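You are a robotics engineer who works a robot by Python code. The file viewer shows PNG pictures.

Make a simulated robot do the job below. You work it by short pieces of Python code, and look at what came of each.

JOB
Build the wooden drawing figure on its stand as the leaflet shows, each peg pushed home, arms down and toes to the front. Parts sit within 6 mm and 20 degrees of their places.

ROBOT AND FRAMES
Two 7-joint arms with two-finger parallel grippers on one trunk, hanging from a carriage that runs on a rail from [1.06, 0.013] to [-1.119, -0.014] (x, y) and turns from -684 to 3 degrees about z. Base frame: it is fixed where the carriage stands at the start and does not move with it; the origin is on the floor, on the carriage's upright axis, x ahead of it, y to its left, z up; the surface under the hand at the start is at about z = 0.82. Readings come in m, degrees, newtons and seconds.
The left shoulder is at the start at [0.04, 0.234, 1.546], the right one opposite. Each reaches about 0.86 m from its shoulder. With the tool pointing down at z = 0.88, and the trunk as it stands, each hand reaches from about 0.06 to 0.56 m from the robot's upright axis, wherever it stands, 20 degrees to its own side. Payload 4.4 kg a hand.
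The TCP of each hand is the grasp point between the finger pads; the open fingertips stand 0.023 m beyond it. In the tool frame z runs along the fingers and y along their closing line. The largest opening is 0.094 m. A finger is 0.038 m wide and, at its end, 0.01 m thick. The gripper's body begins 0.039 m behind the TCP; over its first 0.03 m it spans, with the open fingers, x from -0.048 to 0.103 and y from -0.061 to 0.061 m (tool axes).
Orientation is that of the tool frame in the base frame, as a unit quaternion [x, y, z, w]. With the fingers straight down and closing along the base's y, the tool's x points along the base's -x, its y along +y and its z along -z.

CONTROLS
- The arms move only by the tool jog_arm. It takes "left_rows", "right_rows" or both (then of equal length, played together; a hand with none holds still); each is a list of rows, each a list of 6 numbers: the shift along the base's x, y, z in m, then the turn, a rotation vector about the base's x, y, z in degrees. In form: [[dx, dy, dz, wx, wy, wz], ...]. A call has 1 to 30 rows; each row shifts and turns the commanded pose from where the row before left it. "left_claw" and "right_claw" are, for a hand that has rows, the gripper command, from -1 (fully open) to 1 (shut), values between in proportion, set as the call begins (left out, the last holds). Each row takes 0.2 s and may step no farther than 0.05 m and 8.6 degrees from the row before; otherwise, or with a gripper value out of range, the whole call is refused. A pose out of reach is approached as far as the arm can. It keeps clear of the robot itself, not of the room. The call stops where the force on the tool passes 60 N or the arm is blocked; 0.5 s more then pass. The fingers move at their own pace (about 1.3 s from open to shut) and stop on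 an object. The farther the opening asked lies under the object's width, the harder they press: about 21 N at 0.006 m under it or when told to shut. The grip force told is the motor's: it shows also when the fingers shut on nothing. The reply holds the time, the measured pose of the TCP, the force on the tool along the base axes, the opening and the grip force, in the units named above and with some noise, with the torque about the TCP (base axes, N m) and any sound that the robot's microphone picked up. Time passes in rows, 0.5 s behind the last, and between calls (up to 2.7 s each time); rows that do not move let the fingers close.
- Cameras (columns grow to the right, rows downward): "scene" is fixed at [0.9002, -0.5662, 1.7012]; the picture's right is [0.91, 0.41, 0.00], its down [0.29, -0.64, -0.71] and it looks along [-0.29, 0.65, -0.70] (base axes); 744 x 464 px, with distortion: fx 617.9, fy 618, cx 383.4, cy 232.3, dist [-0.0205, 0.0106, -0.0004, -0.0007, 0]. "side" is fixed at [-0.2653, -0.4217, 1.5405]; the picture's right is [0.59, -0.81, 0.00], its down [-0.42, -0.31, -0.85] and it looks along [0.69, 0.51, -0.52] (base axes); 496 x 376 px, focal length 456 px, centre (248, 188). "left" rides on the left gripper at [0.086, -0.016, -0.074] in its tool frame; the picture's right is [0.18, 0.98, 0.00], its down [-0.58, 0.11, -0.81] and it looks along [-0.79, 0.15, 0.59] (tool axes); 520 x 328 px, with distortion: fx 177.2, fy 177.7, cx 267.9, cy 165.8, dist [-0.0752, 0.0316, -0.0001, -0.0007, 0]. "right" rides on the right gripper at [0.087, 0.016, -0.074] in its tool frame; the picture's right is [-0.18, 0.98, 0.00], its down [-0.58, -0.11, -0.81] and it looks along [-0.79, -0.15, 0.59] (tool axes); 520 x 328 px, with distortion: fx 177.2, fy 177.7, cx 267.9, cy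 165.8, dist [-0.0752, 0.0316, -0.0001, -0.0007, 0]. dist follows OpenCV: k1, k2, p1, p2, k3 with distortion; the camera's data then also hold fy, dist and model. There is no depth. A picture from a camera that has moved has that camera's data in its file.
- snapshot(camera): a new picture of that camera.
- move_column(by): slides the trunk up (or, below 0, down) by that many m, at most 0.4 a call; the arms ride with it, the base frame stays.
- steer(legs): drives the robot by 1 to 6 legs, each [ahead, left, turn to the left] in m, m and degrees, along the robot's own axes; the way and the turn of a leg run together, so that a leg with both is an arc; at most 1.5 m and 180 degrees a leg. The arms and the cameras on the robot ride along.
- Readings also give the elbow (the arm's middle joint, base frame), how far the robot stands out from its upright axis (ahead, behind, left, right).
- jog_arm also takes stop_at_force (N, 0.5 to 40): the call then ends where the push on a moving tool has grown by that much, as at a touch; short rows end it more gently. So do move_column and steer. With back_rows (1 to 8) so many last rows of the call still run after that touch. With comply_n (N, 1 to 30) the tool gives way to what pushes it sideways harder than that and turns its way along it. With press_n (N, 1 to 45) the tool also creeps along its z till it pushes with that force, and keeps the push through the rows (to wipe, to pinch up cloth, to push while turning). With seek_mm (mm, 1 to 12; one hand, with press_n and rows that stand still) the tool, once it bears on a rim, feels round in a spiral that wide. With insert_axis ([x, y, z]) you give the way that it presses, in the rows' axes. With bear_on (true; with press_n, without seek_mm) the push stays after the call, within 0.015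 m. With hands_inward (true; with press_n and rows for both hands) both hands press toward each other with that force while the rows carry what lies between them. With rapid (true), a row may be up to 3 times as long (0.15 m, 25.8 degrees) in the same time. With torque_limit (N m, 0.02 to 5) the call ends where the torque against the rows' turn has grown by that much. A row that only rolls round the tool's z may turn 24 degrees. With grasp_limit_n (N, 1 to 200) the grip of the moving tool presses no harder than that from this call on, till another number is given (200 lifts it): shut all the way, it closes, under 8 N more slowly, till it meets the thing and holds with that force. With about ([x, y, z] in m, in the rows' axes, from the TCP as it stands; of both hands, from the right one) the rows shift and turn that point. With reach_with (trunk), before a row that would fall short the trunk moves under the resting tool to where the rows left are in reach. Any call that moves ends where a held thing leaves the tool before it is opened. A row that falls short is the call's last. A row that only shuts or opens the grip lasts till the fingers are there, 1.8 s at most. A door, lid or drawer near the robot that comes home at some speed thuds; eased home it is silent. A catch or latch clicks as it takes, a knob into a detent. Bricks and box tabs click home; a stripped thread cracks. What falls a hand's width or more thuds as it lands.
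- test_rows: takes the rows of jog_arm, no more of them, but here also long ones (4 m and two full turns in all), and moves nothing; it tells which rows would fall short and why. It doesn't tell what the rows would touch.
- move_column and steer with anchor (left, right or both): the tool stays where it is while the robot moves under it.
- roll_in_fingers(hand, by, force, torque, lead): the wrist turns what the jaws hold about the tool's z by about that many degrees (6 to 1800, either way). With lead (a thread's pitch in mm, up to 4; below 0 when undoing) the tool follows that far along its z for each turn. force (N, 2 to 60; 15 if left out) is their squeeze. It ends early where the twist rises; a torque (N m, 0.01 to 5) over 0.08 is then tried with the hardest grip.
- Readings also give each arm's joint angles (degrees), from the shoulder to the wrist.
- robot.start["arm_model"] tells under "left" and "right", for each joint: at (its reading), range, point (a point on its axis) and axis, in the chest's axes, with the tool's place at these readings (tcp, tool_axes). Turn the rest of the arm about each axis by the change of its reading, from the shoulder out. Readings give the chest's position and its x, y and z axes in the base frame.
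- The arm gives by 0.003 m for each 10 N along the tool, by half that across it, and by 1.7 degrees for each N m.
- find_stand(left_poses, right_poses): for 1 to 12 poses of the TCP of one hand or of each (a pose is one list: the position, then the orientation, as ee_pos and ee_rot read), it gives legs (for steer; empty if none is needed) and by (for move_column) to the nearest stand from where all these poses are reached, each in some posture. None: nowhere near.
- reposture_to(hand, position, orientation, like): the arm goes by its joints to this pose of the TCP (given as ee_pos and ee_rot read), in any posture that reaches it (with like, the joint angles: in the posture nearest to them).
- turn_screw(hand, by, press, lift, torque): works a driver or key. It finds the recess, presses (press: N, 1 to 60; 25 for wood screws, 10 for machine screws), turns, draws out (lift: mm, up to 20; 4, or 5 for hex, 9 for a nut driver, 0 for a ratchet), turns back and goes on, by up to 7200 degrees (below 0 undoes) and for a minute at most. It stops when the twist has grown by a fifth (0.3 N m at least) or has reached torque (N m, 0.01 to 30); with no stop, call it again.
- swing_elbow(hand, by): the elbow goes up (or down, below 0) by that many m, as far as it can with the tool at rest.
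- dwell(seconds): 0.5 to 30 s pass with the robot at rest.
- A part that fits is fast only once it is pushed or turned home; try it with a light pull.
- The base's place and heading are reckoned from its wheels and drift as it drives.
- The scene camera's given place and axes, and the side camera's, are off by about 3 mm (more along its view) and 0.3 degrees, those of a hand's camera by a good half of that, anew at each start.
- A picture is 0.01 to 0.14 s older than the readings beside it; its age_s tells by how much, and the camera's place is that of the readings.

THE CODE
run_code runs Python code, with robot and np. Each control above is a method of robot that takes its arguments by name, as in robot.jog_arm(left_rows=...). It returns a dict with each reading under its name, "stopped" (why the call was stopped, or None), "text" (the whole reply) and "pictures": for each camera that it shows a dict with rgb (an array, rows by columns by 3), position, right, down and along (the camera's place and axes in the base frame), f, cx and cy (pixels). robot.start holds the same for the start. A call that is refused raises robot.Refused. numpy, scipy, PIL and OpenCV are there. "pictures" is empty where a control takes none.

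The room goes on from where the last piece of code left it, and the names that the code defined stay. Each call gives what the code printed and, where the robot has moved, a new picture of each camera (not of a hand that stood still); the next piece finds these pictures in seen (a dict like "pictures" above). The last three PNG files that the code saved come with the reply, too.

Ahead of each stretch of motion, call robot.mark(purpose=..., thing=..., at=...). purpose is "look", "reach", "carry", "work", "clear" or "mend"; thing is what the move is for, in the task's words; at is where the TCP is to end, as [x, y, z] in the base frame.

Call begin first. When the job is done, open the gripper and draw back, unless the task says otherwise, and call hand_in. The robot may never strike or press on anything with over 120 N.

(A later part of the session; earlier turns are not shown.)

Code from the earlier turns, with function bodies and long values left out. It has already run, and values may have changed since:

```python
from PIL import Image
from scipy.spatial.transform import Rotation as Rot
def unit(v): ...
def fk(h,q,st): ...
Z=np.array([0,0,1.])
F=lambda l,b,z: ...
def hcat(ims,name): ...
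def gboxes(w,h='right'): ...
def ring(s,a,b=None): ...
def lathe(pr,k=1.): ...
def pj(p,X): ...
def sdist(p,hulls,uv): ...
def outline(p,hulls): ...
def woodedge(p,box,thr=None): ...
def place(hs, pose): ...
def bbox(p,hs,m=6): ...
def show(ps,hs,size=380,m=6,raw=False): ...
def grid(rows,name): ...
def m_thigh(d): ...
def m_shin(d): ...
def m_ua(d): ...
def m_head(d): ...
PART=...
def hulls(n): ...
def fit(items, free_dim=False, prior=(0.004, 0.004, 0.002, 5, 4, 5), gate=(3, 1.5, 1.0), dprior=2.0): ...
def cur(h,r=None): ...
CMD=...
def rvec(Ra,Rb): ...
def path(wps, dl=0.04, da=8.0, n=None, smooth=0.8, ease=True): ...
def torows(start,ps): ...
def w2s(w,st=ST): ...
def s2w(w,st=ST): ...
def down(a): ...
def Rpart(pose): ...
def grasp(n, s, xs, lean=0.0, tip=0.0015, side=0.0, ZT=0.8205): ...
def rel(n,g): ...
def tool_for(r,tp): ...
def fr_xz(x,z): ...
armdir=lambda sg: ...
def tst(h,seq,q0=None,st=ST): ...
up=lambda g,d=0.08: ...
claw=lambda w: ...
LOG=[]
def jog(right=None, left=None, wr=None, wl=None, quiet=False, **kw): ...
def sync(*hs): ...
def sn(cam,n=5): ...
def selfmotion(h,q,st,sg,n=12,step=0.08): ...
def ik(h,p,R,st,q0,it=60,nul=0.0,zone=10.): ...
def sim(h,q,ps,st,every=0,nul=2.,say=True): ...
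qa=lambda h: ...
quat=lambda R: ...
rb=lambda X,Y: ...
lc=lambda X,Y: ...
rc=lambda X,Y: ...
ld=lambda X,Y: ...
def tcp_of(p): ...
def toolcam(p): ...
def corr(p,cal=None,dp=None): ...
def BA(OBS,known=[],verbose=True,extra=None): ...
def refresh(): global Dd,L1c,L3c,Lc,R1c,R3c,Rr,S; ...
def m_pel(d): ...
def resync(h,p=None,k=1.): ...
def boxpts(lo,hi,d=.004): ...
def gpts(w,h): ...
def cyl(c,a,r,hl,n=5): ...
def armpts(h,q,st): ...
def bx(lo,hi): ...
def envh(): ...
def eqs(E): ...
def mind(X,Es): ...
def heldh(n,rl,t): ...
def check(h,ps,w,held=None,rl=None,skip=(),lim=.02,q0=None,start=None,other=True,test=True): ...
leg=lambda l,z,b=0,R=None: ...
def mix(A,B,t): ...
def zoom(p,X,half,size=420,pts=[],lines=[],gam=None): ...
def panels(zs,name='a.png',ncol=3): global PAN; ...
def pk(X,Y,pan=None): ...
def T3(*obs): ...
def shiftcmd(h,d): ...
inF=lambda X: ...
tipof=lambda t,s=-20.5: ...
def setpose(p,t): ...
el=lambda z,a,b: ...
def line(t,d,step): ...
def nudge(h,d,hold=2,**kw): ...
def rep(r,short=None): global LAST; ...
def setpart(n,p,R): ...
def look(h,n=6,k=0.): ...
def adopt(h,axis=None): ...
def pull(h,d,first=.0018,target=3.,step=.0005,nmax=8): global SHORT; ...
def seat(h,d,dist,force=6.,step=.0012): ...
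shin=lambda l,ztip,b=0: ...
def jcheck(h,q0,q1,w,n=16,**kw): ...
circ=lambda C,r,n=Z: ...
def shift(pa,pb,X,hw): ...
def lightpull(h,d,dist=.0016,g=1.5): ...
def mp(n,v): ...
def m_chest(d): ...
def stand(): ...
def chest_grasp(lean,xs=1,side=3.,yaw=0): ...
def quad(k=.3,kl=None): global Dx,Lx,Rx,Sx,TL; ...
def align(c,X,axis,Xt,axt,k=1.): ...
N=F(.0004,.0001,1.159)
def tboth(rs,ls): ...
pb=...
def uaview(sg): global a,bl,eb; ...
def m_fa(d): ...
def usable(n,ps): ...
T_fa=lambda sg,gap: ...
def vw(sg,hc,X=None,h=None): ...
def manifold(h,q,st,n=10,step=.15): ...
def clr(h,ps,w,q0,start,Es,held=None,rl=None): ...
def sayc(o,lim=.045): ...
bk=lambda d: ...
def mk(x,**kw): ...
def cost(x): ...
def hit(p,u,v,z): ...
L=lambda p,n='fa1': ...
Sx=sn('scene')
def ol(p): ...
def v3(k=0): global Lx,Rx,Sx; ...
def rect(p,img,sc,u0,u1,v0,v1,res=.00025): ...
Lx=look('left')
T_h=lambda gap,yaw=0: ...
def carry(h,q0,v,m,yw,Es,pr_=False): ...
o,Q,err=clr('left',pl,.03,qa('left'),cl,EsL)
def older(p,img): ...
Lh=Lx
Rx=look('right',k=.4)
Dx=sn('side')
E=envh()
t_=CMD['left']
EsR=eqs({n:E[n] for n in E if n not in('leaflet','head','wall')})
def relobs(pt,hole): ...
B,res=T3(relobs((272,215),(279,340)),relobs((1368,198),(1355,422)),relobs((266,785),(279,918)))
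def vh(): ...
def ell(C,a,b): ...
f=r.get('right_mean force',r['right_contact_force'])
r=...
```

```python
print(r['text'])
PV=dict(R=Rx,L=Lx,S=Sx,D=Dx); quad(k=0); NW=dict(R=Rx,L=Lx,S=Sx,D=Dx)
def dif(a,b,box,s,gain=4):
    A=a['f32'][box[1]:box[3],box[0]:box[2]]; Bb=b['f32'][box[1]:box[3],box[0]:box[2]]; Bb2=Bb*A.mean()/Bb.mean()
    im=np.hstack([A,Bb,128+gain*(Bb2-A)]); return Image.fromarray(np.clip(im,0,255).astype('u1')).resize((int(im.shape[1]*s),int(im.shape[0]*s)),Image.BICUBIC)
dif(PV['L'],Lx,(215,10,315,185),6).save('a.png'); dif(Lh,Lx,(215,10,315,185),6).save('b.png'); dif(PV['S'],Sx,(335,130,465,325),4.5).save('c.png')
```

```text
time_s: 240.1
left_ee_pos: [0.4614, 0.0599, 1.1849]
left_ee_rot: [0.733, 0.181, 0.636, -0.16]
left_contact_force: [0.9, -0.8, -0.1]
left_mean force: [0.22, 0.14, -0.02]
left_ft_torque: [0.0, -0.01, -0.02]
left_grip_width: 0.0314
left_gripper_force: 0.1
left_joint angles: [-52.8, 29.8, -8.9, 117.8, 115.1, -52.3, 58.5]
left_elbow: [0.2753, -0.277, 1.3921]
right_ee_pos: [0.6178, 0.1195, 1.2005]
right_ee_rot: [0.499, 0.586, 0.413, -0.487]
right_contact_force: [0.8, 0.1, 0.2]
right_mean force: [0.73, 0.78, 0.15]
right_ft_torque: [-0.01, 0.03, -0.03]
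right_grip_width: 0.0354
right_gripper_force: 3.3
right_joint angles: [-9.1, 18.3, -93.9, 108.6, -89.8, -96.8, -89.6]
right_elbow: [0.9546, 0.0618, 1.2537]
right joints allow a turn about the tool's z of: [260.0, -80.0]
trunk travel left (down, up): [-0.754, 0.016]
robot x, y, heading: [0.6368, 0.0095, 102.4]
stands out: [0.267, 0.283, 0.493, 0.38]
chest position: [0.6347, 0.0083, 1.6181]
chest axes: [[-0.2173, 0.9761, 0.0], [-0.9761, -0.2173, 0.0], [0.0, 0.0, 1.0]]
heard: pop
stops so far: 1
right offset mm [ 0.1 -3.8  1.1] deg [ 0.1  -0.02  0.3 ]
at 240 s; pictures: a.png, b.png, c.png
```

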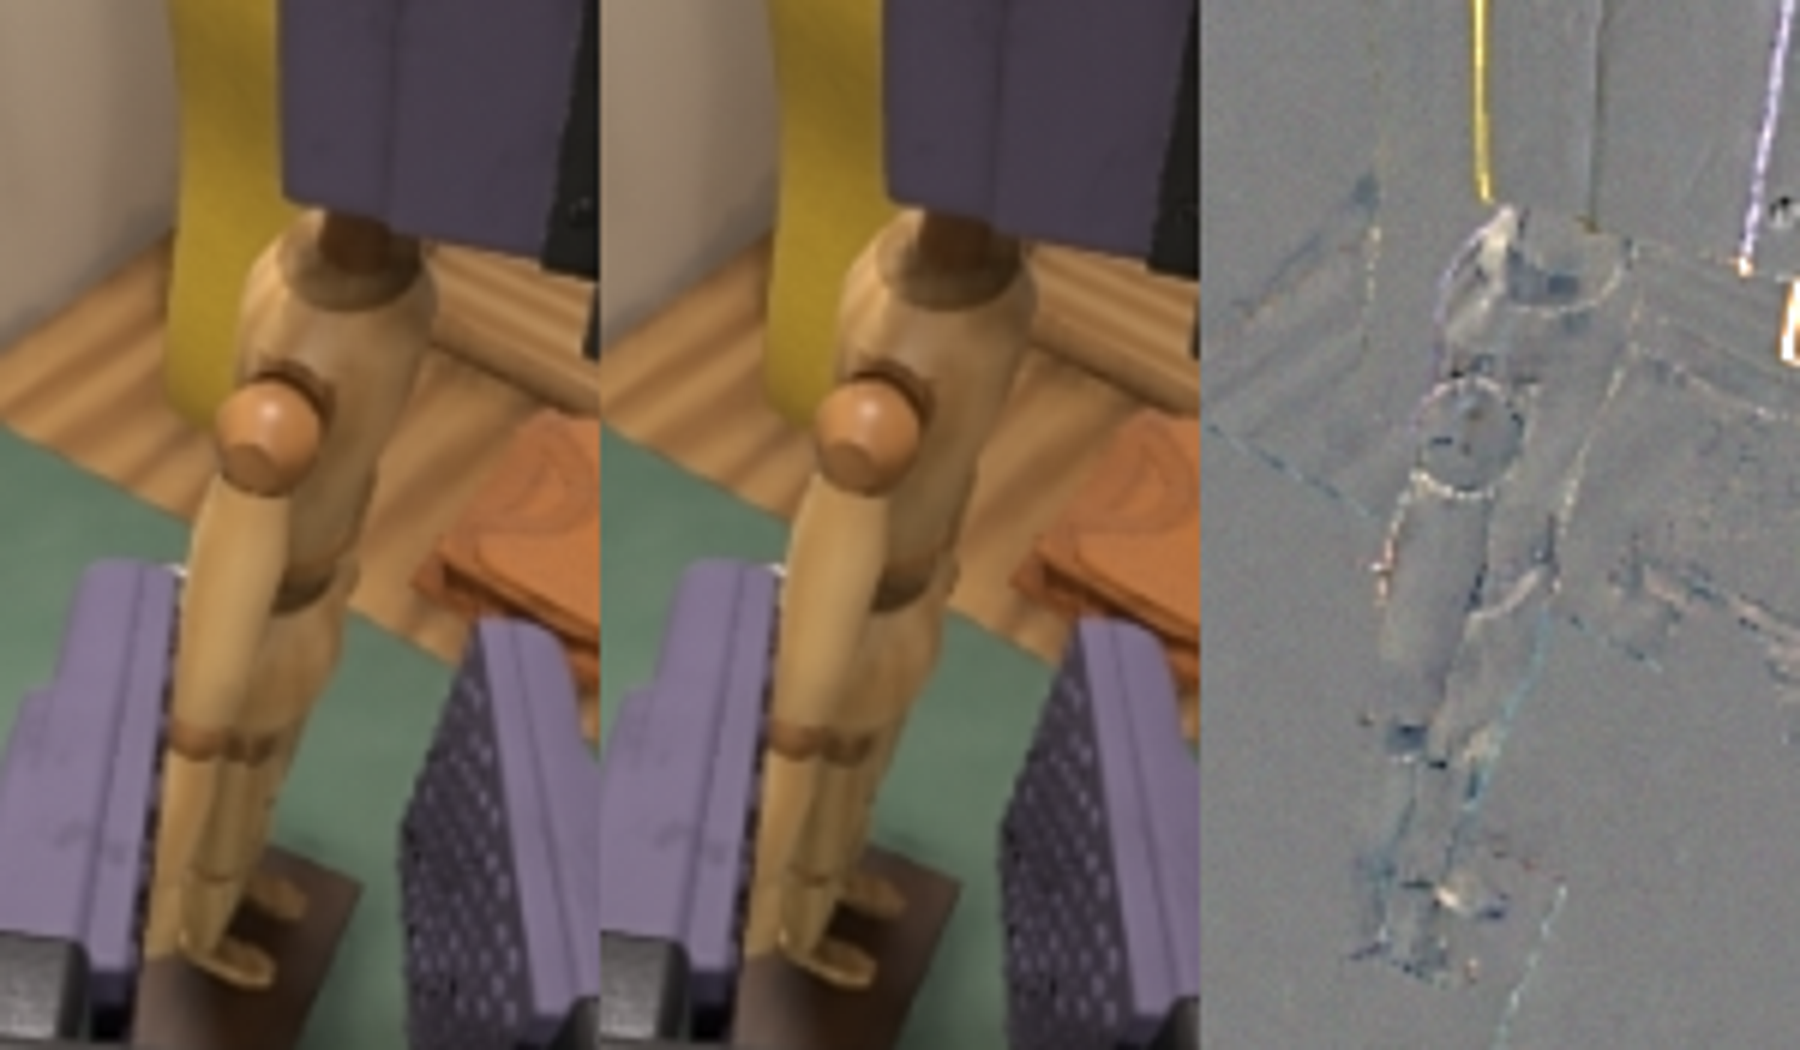

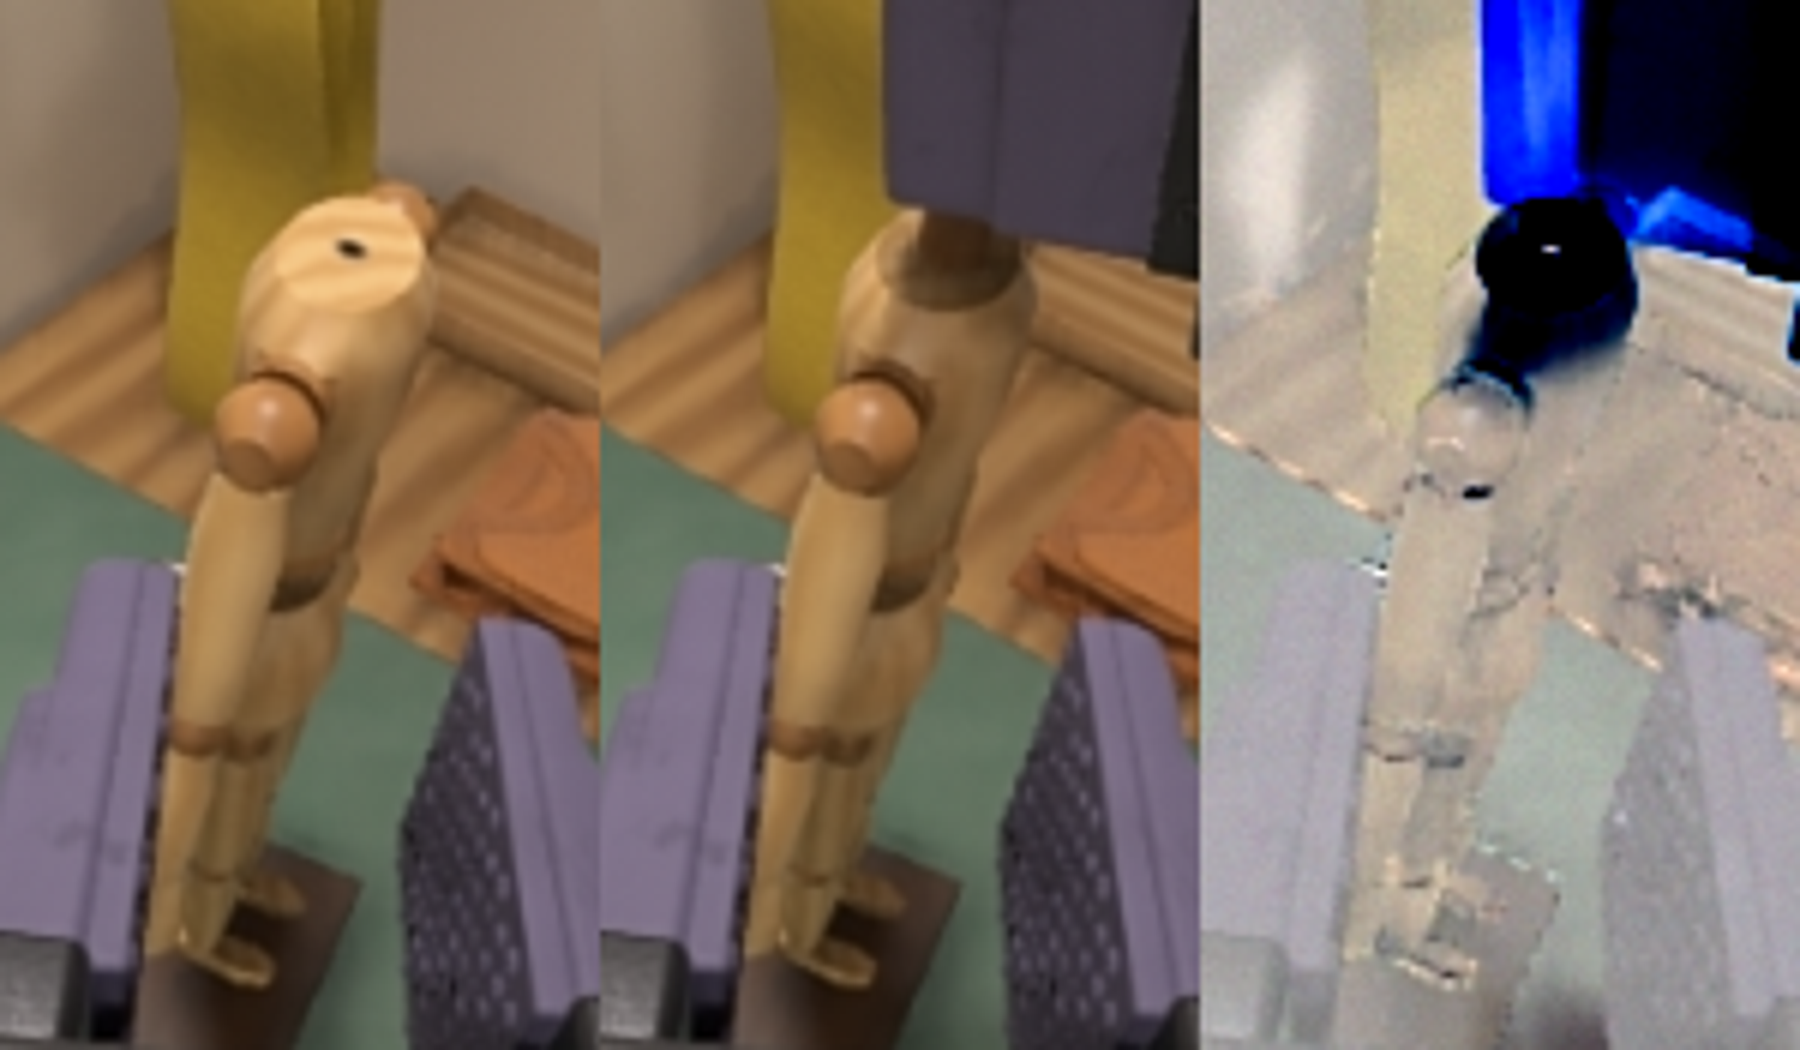

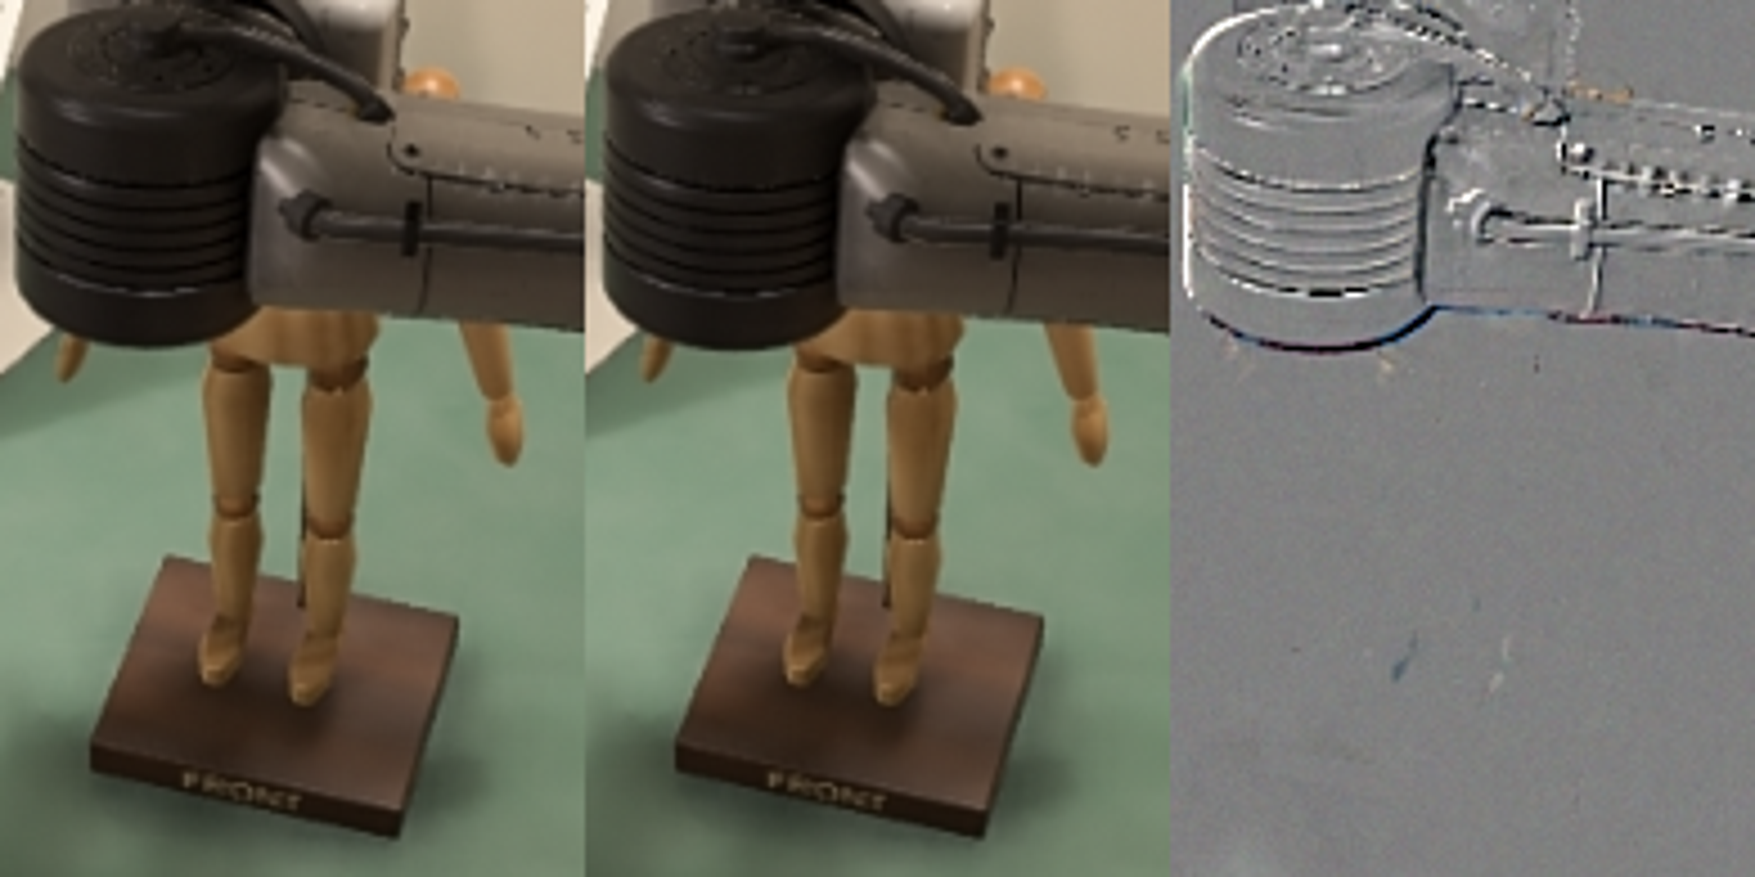

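```python
dif(PV['R'],Rx,(225,100,315,195),6.5).save('a.png'); dif(PV['L'],Lx,(250,30,300,70),12,3).save('b.png')
```

```text
at 240 s; pictures: a.png, b.png
```

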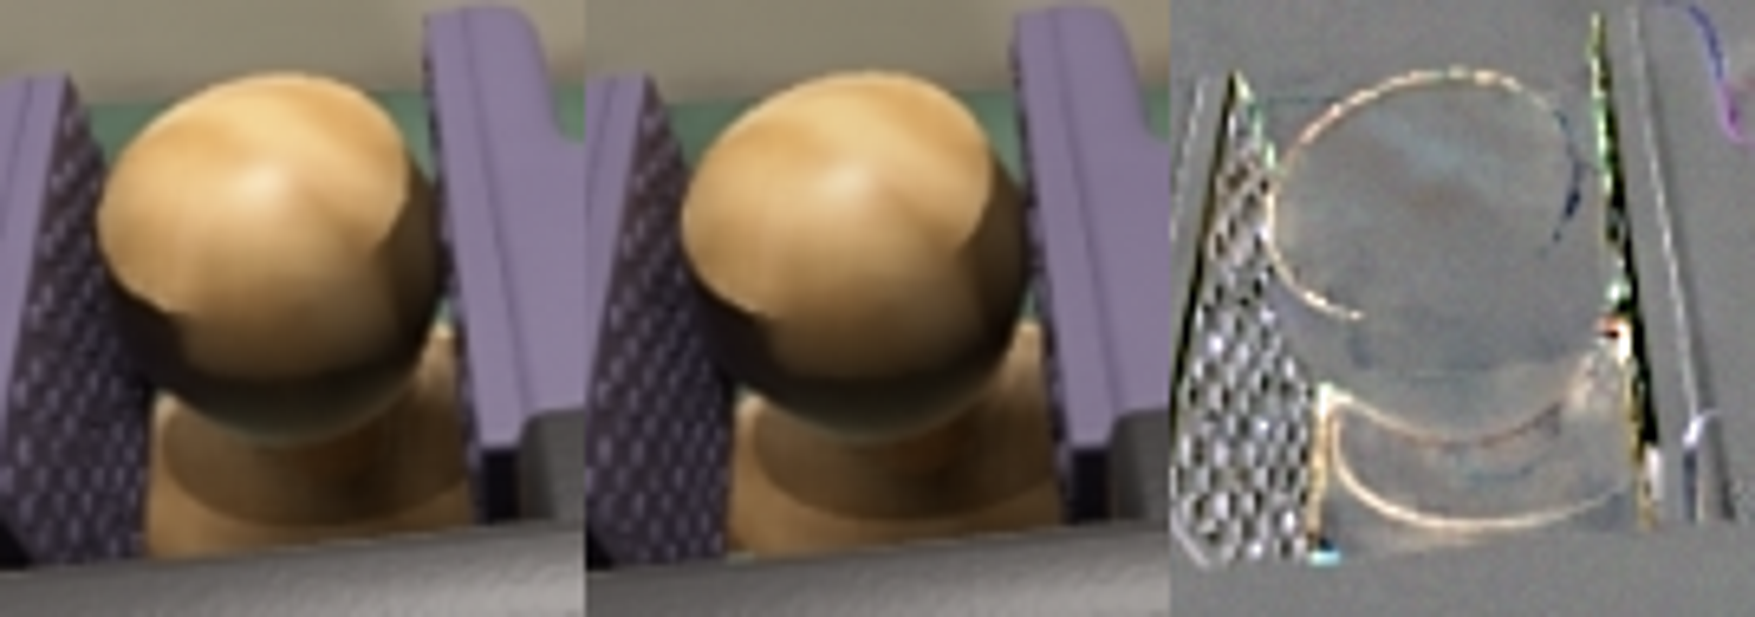

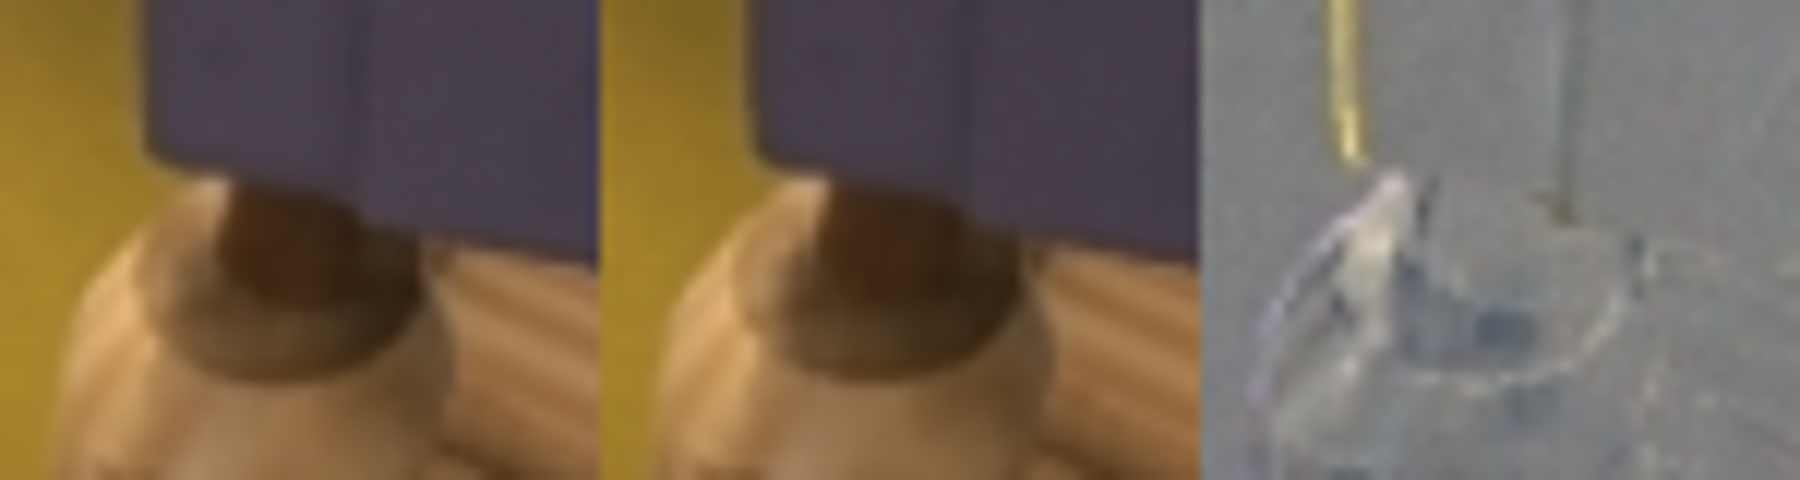

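```python
robot.mark(purpose='mend',thing='head: draw the peg out to seat it again',at=[float(x) for x in cur('right')[0]+[0,.0018,.008]])
c=CMD['right']
ps=[(c[0]+[0,.0006,0],c[1]),(c[0]+[.0002,.001,0],c[1]),(c[0]+[.0002,.001,0],c[1])]+line((c[0]+[.0002,.001,0],c[1]),[0,.0006,.008],.002)
r=jog(right=ps+ps[-1:]*2,wr=0.,grasp_limit_n=200); print(r['right_gripper_force'])
quad(k=0); vh(); dif(NW['L'],Lx,(215,10,315,135),6).save('b.png')
```

```text
r [0.6166, 0.1224, 1.2115] F [-0.46, -1.38, -0.04] T [-0.05, 0.04, -0.01] 0.0346 None None
right meas-cmd mm [-1.0942 -2.9174  2.9228] deg [-0.0427 -0.0339  0.383 ]
19.4
right offset mm [-0.3 -2.4  2.5] deg [ 0.01 -0.02  0.35]
at 242 s; pictures: scene, right, side, a.png, b.png
```

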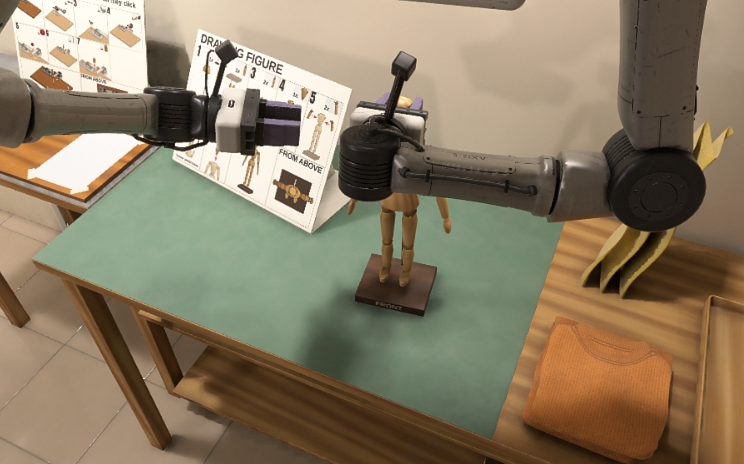

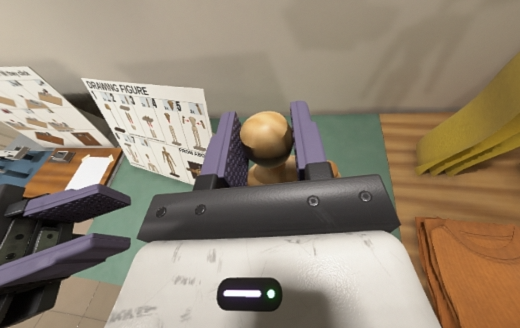

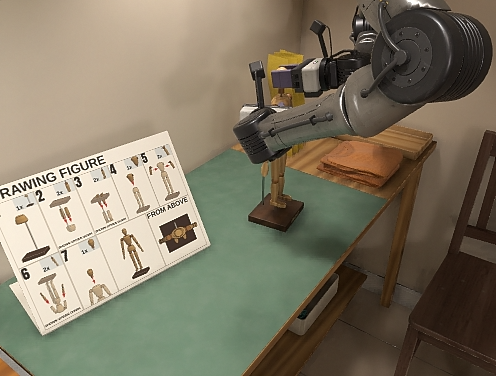

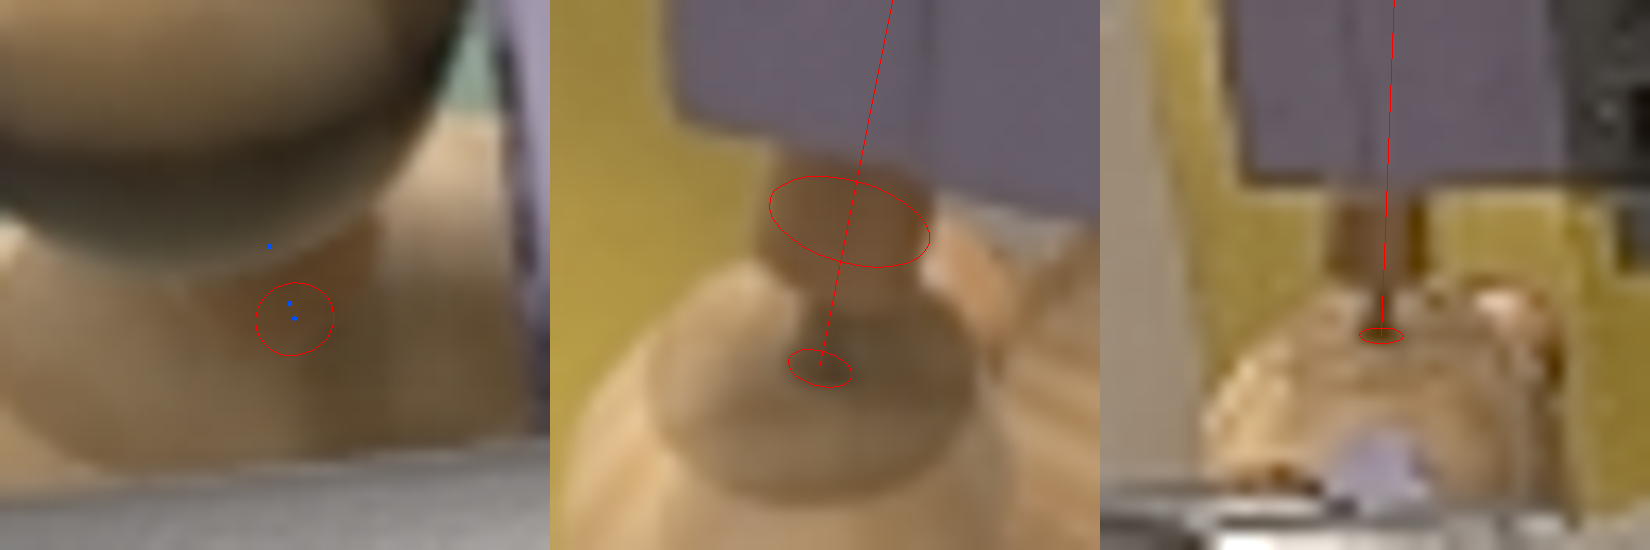

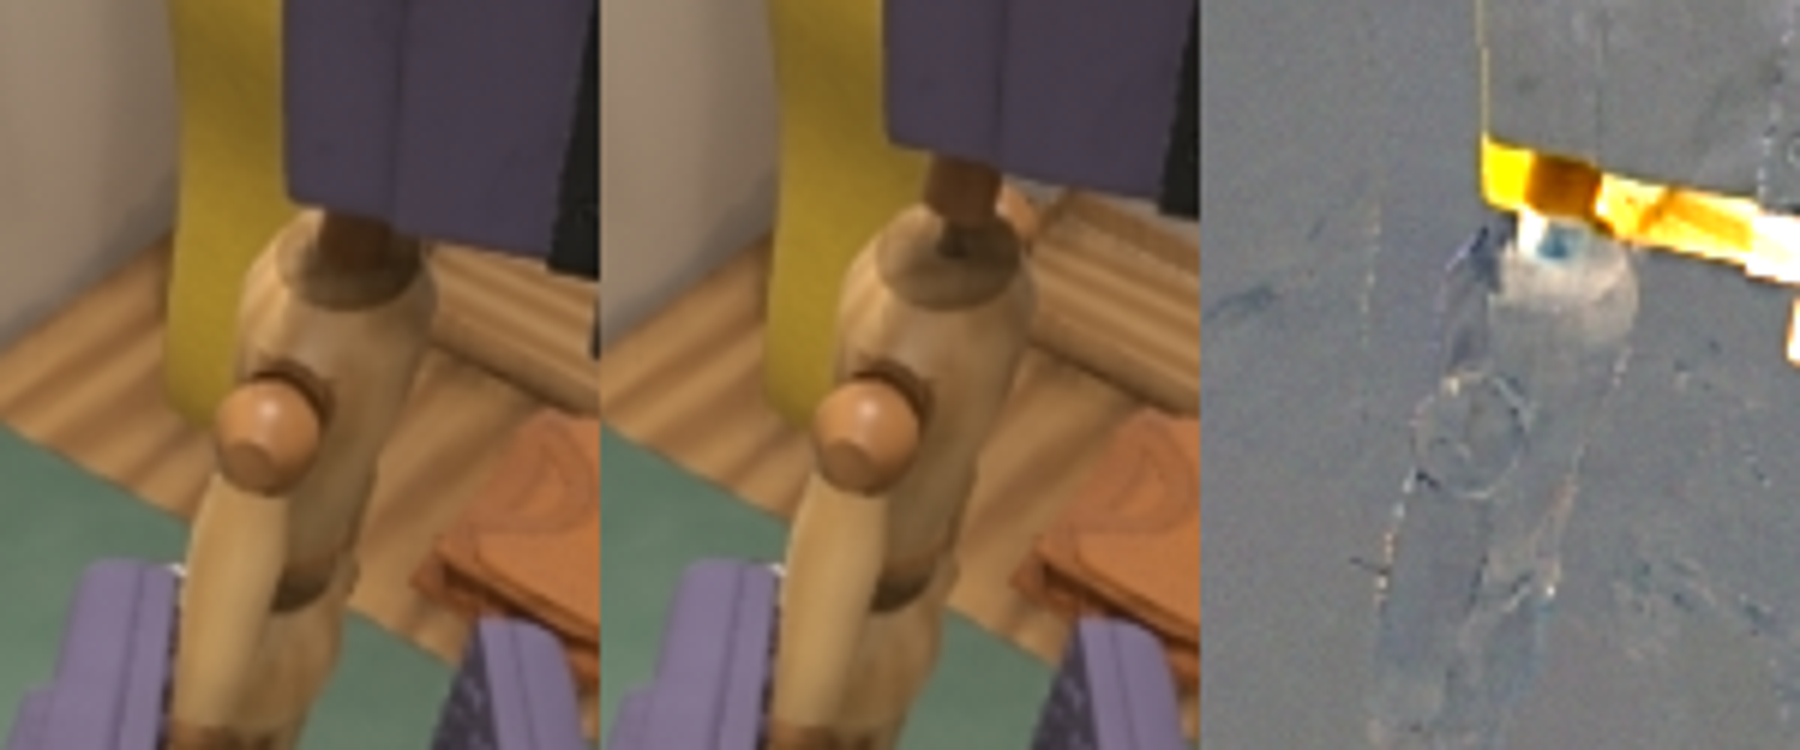

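```python
robot.mark(purpose='mend',thing='head: press the peg home again',at=[.617,.122,1.2])
c=CMD['right']; d=unit([-.005,-.02,-1]); ps=line(c,d*.015,.001); e=(ps[-1][0]+d*.0005,c[1]); z0=cur('right')[0][2]
r=jog(right=ps+[e,e,e],stop_at_force=6.5,back_rows=3)
a=(cur('right')[0]+tcp_of(sn('right',1))[0])/2; CMD['right']=(c[0]+d*(z0-a[2]),c[1]); print('went',(z0-a[2])*1000)
quad(k=0); vh()
```

```text
r [0.6166, 0.1212, 1.2005] F [0.17, 0.24, 0.66] T [-0.1, 0.24, -0.01] 0.0346 snap None
right meas-cmd mm [-1.0167 -3.8075  7.4195] deg [0.2062 0.5057 0.3889]
went 10.302109867466935
right offset mm [-0.3 -3.3  2.9] deg [0.16 0.52 0.35]
at 246 s; pictures: scene, right, side, a.png
```

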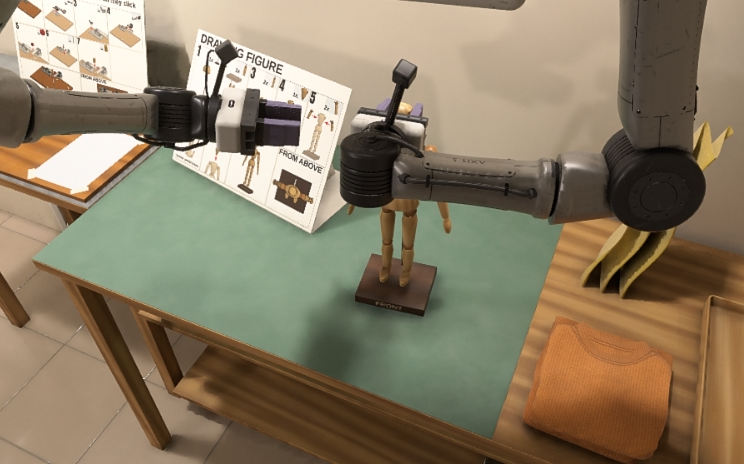

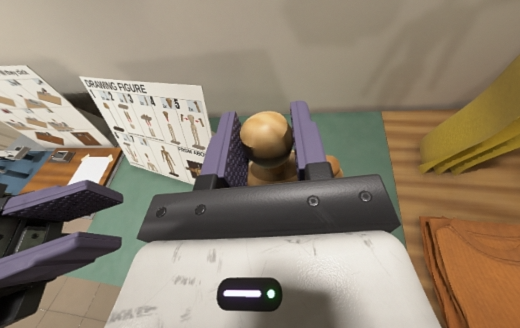

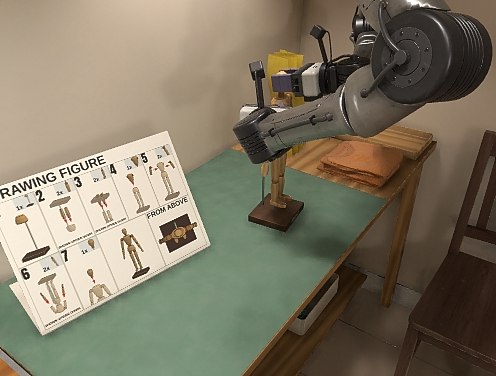

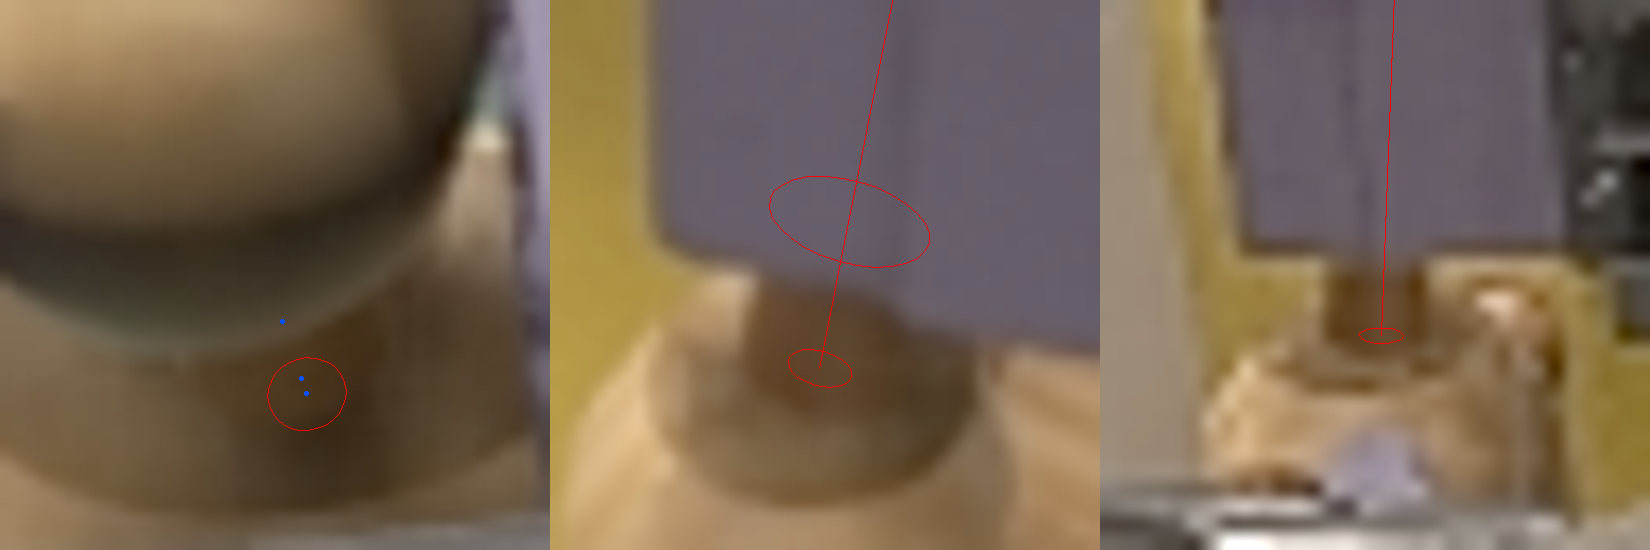

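```python
print(r['text'][-330:])
robot.mark(purpose='work',thing='light pull on the head',at=[float(x) for x in cur('right')[0]+Z*.001])
r=jog(right=[CMD['right']]*4,grasp_limit_n=1.5); print(r['right_gripper_force'])
f=r.get('right_mean force',r['right_contact_force'])
if 'pop' not in r['text'] and f[2]>-1.4 and r['right_gripper_force']<3:
    ps=line(CMD['right'],np.array([0,0,.0009]),.0005); r=jog(right=ps+ps[-1:]*2)
```

```text
0, -80.0]
a touch in row 12; it went on from row 16
trunk travel left (down, up): [-0.754, 0.016]
robot x, y, heading: [0.6368, 0.0095, 102.4]
stands out: [0.267, 0.283, 0.493, 0.381]
chest position: [0.6347, 0.0083, 1.618]
chest axes: [[-0.2173, 0.9761, 0.0], [-0.9761, -0.2173, 0.0], [0.0, 0.0, 1.0]]
heard: snap
stops so far: 1
r [0.6169, 0.1214, 1.2004] F [0.51, 0.27, 0.18] T [0.01, -0.06, -0.02] 0.0353 None None
right meas-cmd mm [-0.7427 -3.7114  2.1227] deg [ 0.0144 -0.1027  0.2227]
2.0
r [0.6169, 0.1213, 1.2004] F [-0.09, 0.46, 0.14] T [-0.02, -0.01, 0.02] 0.0353 None None
right meas-cmd mm [-0.7427 -3.8114  1.2227] deg [ 0.0717 -0.0356  0.27  ]
at 248 s; pictures: scene, right, side
```

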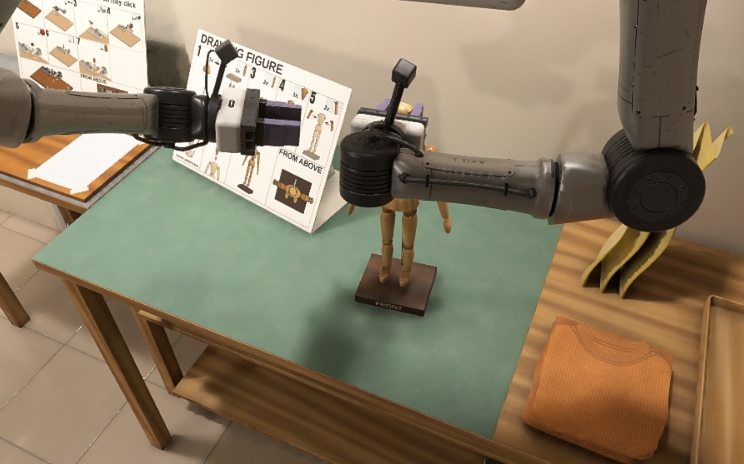

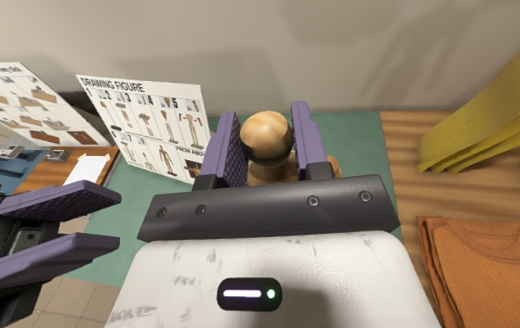

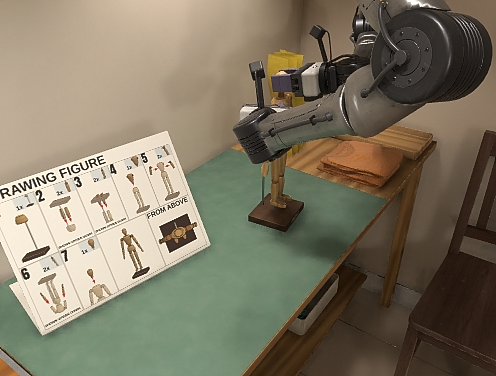

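```python
ps=line(CMD['right'],np.array([0,.0001,.0012]),.0006); r=jog(right=ps+ps[-1:]*2); print(r['right_gripper_force'])
```

```text
r [0.6171, 0.1218, 1.2012] F [2.02, 0.77, -1.99] T [0.0, 0.02, -0.02] 0.0353 None None
right meas-cmd mm [-0.5427 -3.4114  0.8227] deg [0.0047 0.0218 0.3258]
2.6
at 249 s; pictures: scene, side
```

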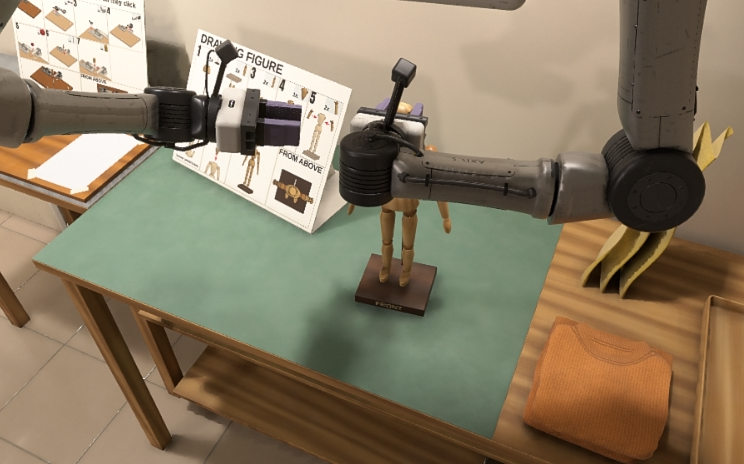

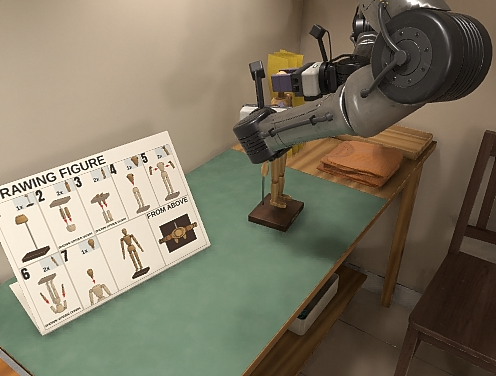

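```python
setpart('head',*T_h(-.011,0)); CMD['right']=(cur('right')[0],CMD['right'][1]); c=CMD['right']
E=envh(); t_=CMD['left']; E['lhand']=[bx(*b)@t_[1].T+t_[0] for b in gboxes(.032,'left')]; EsR=eqs({n:E[n] for n in E if n!='leaflet'})
Rz=lambda a:Rot.from_euler('z',a,degrees=True).as_matrix()
pb=path([c,(c[0]-c[1][:,2]*.052,Rz(3)@c[1]),(np.array([.75,.02,1.24]),Rz(40)@c[1])],dl=.028,smooth=.6)
o,Q,err=clr('right',pb,.07,qa('right'),c,EsR); sayc(o,.06); print(len(pb),err,np.round(Q),np.round(fk('right',Q[-1],stand())[2][3],3))
print(robot.test_rows(right_rows=torows(c,pb))['text'])
```

```text
Traceback (most recent call last):
  File "code149", line 2, in <module>
    E=envh(); t_=CMD['left']; E['lhand']=[bx(*b)@t_[1].T+t_[0] for b in gboxes(.032,'left')]; EsR=eqs({n:E[n] for n in E if n!='leaflet'})
  File "code24", line 26, in envh
    for n in PART: E[n]=hulls(n)[:-1] if n=='pel' else hulls(n)
                                                       ~~~~~^^^
  File "code9", line 67, in hulls
    def hulls(n): return place(MOD[PART[n][0]](DIM[PART[n][0]]),PART[n][1])
                               ~~~~~~~~~~~~~~~^^^^^^^^^^^^^^^^^
  File "code9", line 52, in m_thigh
    def m_thigh(d): return [ell([0,0,0],d[0]),lathe([(6,d[1]),(24,d[2]),(45,d[3]),(d[5],d[4])]),lathe([(-20.5,3.2),(-8,3.2)])]
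                            ~~~^^^^^^^^^^^^^^
TypeError: ell() missing 1 required positional argument: 'b'
at 249 s; pictures: none, as the robot has not moved
```

```python
_k=np.arange(120)+.5; _S=np.c_[np.sqrt(1-(1-_k/60)**2)*np.cos(2.39996*_k),np.sqrt(1-(1-_k/60)**2)*np.sin(2.39996*_k),1-_k/60]
def ell(c,r): return np.array(c,float)+_S*np.array(r,float)
E=envh(); t_=CMD['left']; E['lhand']=[bx(*b)@t_[1].T+t_[0] for b in gboxes(.032,'left')]; EsR=eqs({n:E[n] for n in E if n!='leaflet'})
RZ_=lambda a:Rot.from_euler('z',a,degrees=True).as_matrix()
pb=path([c,(c[0]-c[1][:,2]*.052,RZ_(3)@c[1]),(np.array([.75,.02,1.24]),RZ_(40)@c[1])],dl=.028,smooth=.6)
o,Q,err=clr('right',pb,.07,qa('right'),c,EsR); sayc(o,.06); print(len(pb),err,np.round(Q),np.round(fk('right',Q[-1],stand())[2][3],3))
print(robot.test_rows(right_rows=torows(c,pb))['text'])
```

```text
finger-head 16@0, finger-chest 21@0, finger-ua2 27@0, finger-ua1 27@0, body-head 41@0, body-chest 52@0
8 1.5526357144060845e-15 [[ -10.   18.  -94.  109.  -91.  -97.  -89.]
 [ -12.   19.  -97.  109.  -94.  -97.  -90.]
 [ -12.   22. -100.  111.  -95.  -96.  -90.]
 [ -11.   28. -104.  115.  -97.  -92.  -89.]
 [ -10.   34. -108.  118.  -99.  -88.  -88.]
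 [  -8.   39. -112.  120. -101.  -84.  -87.]
 [  -5.   45. -117.  122. -104.  -79.  -85.]
 [  -4.   48. -119.  123. -106.  -77.  -83.]] [1.114 0.119 1.347]
every row is in reach
at 249 s; pictures: scene, side
```

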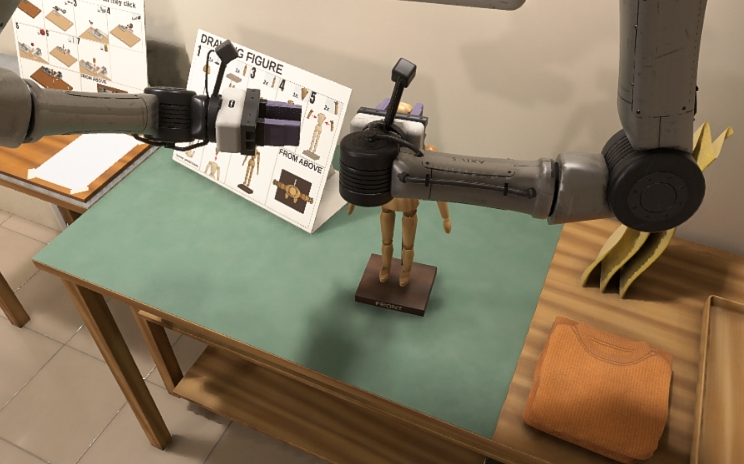

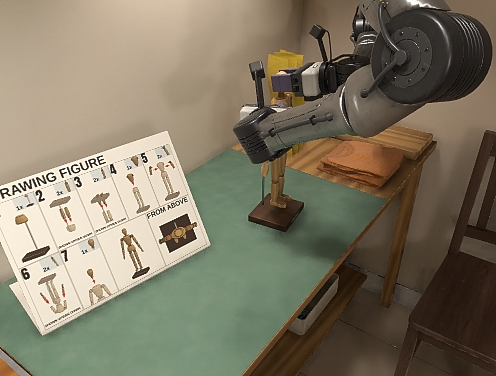

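```python
SHORT=None
robot.mark(purpose='clear',thing='head',at=[float(x) for x in pb[-1][0]])
r=jog(right=[c],wr=.07); print(r.get('heard'))
if 'pop' not in r['text']:
    r=jog(right=pb,wr=.093,grasp_limit_n=200); print(r.get('heard'))
quad(k=0)
q=corr(Sx); names=[n for n in PART]
ln=sum([outline(q,hulls(n)) for n in names],[])
Xc=F(0,0,1.02)
panels([zoom(Sx,Xc,120,900),zoom(Sx,Xc,120,900,lines=ln)],ncol=2)
print([(l['time_s'],l['heard']) for l in LOG if l.get('heard')])
```

```text
l pos [0.4614, 0.0599, 1.1849] F [0.05, -0.13, -0.15] T [0.01, 0.0, -0.01] w 0.0314 0.0 q [-53, 30, -9, 118, 115, -52, 58] elb [0.27, -0.281, 1.394]
r pos [0.6169, 0.1217, 1.2019] F [0.47, 0.18, -0.76] T [-0.01, -0.01, 0.01] w 0.0702 0.0 q [-9, 18, -93, 109, -90, -96, -90] elb [0.954, 0.055, 1.255]
   time_s: 249.9; chest position: [0.6347, 0.0083, 1.618]; stops so far: 1
right meas-cmd mm [-0.2 -0.1  0.7] deg [-0.164   0.0495  0.1442]
None
l pos [0.4613, 0.06, 1.185] F [0.2, 0.3, 0.2] T [-0.01, -0.01, 0.01] w 0.0314 0.1 q [-53, 30, -9, 118, 115, -52, 58] elb [0.27, -0.281, 1.394]
r pos [0.7495, 0.0202, 1.2401] F [0.4, -0.4, -1.0] T [-0.02, 0.01, 0.0] w 0.0933 0.1 q [-4, 47, -119, 123, -106, -77, -84] elb [1.118, 0.115, 1.344]
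   time_s: 252.0; chest position: [0.6347, 0.0084, 1.6183]; stops so far: 1
right meas-cmd mm [-0.5  0.2  0.1] deg [ 0.0623 -0.0332  0.1624]
None
right offset mm [-0.3  0.6  0.6] deg [ 0.02 -0.05  0.15]
[(34.3, 'snap'), (37.5, 'pop'), (40.6, 'snap'), (65.9, 'snap'), (67.2, 'pop'), (70.6, 'snap'), (72.8, 'pop'), (76.1, 'snap'), (95.4, 'snap'), (97.1, 'pop'), (101.0, 'snap'), (118.4, 'snap'), (140.8, 'snap'), (159.2, 'snap'), (179.7, 'snap'), (199.4, 'snap'), (221.3, 'snap'), (239.2, 'snap'), (240.1, 'pop'), (245.7, 'snap')]
at 252 s; pictures: scene, right, side, a.png
```

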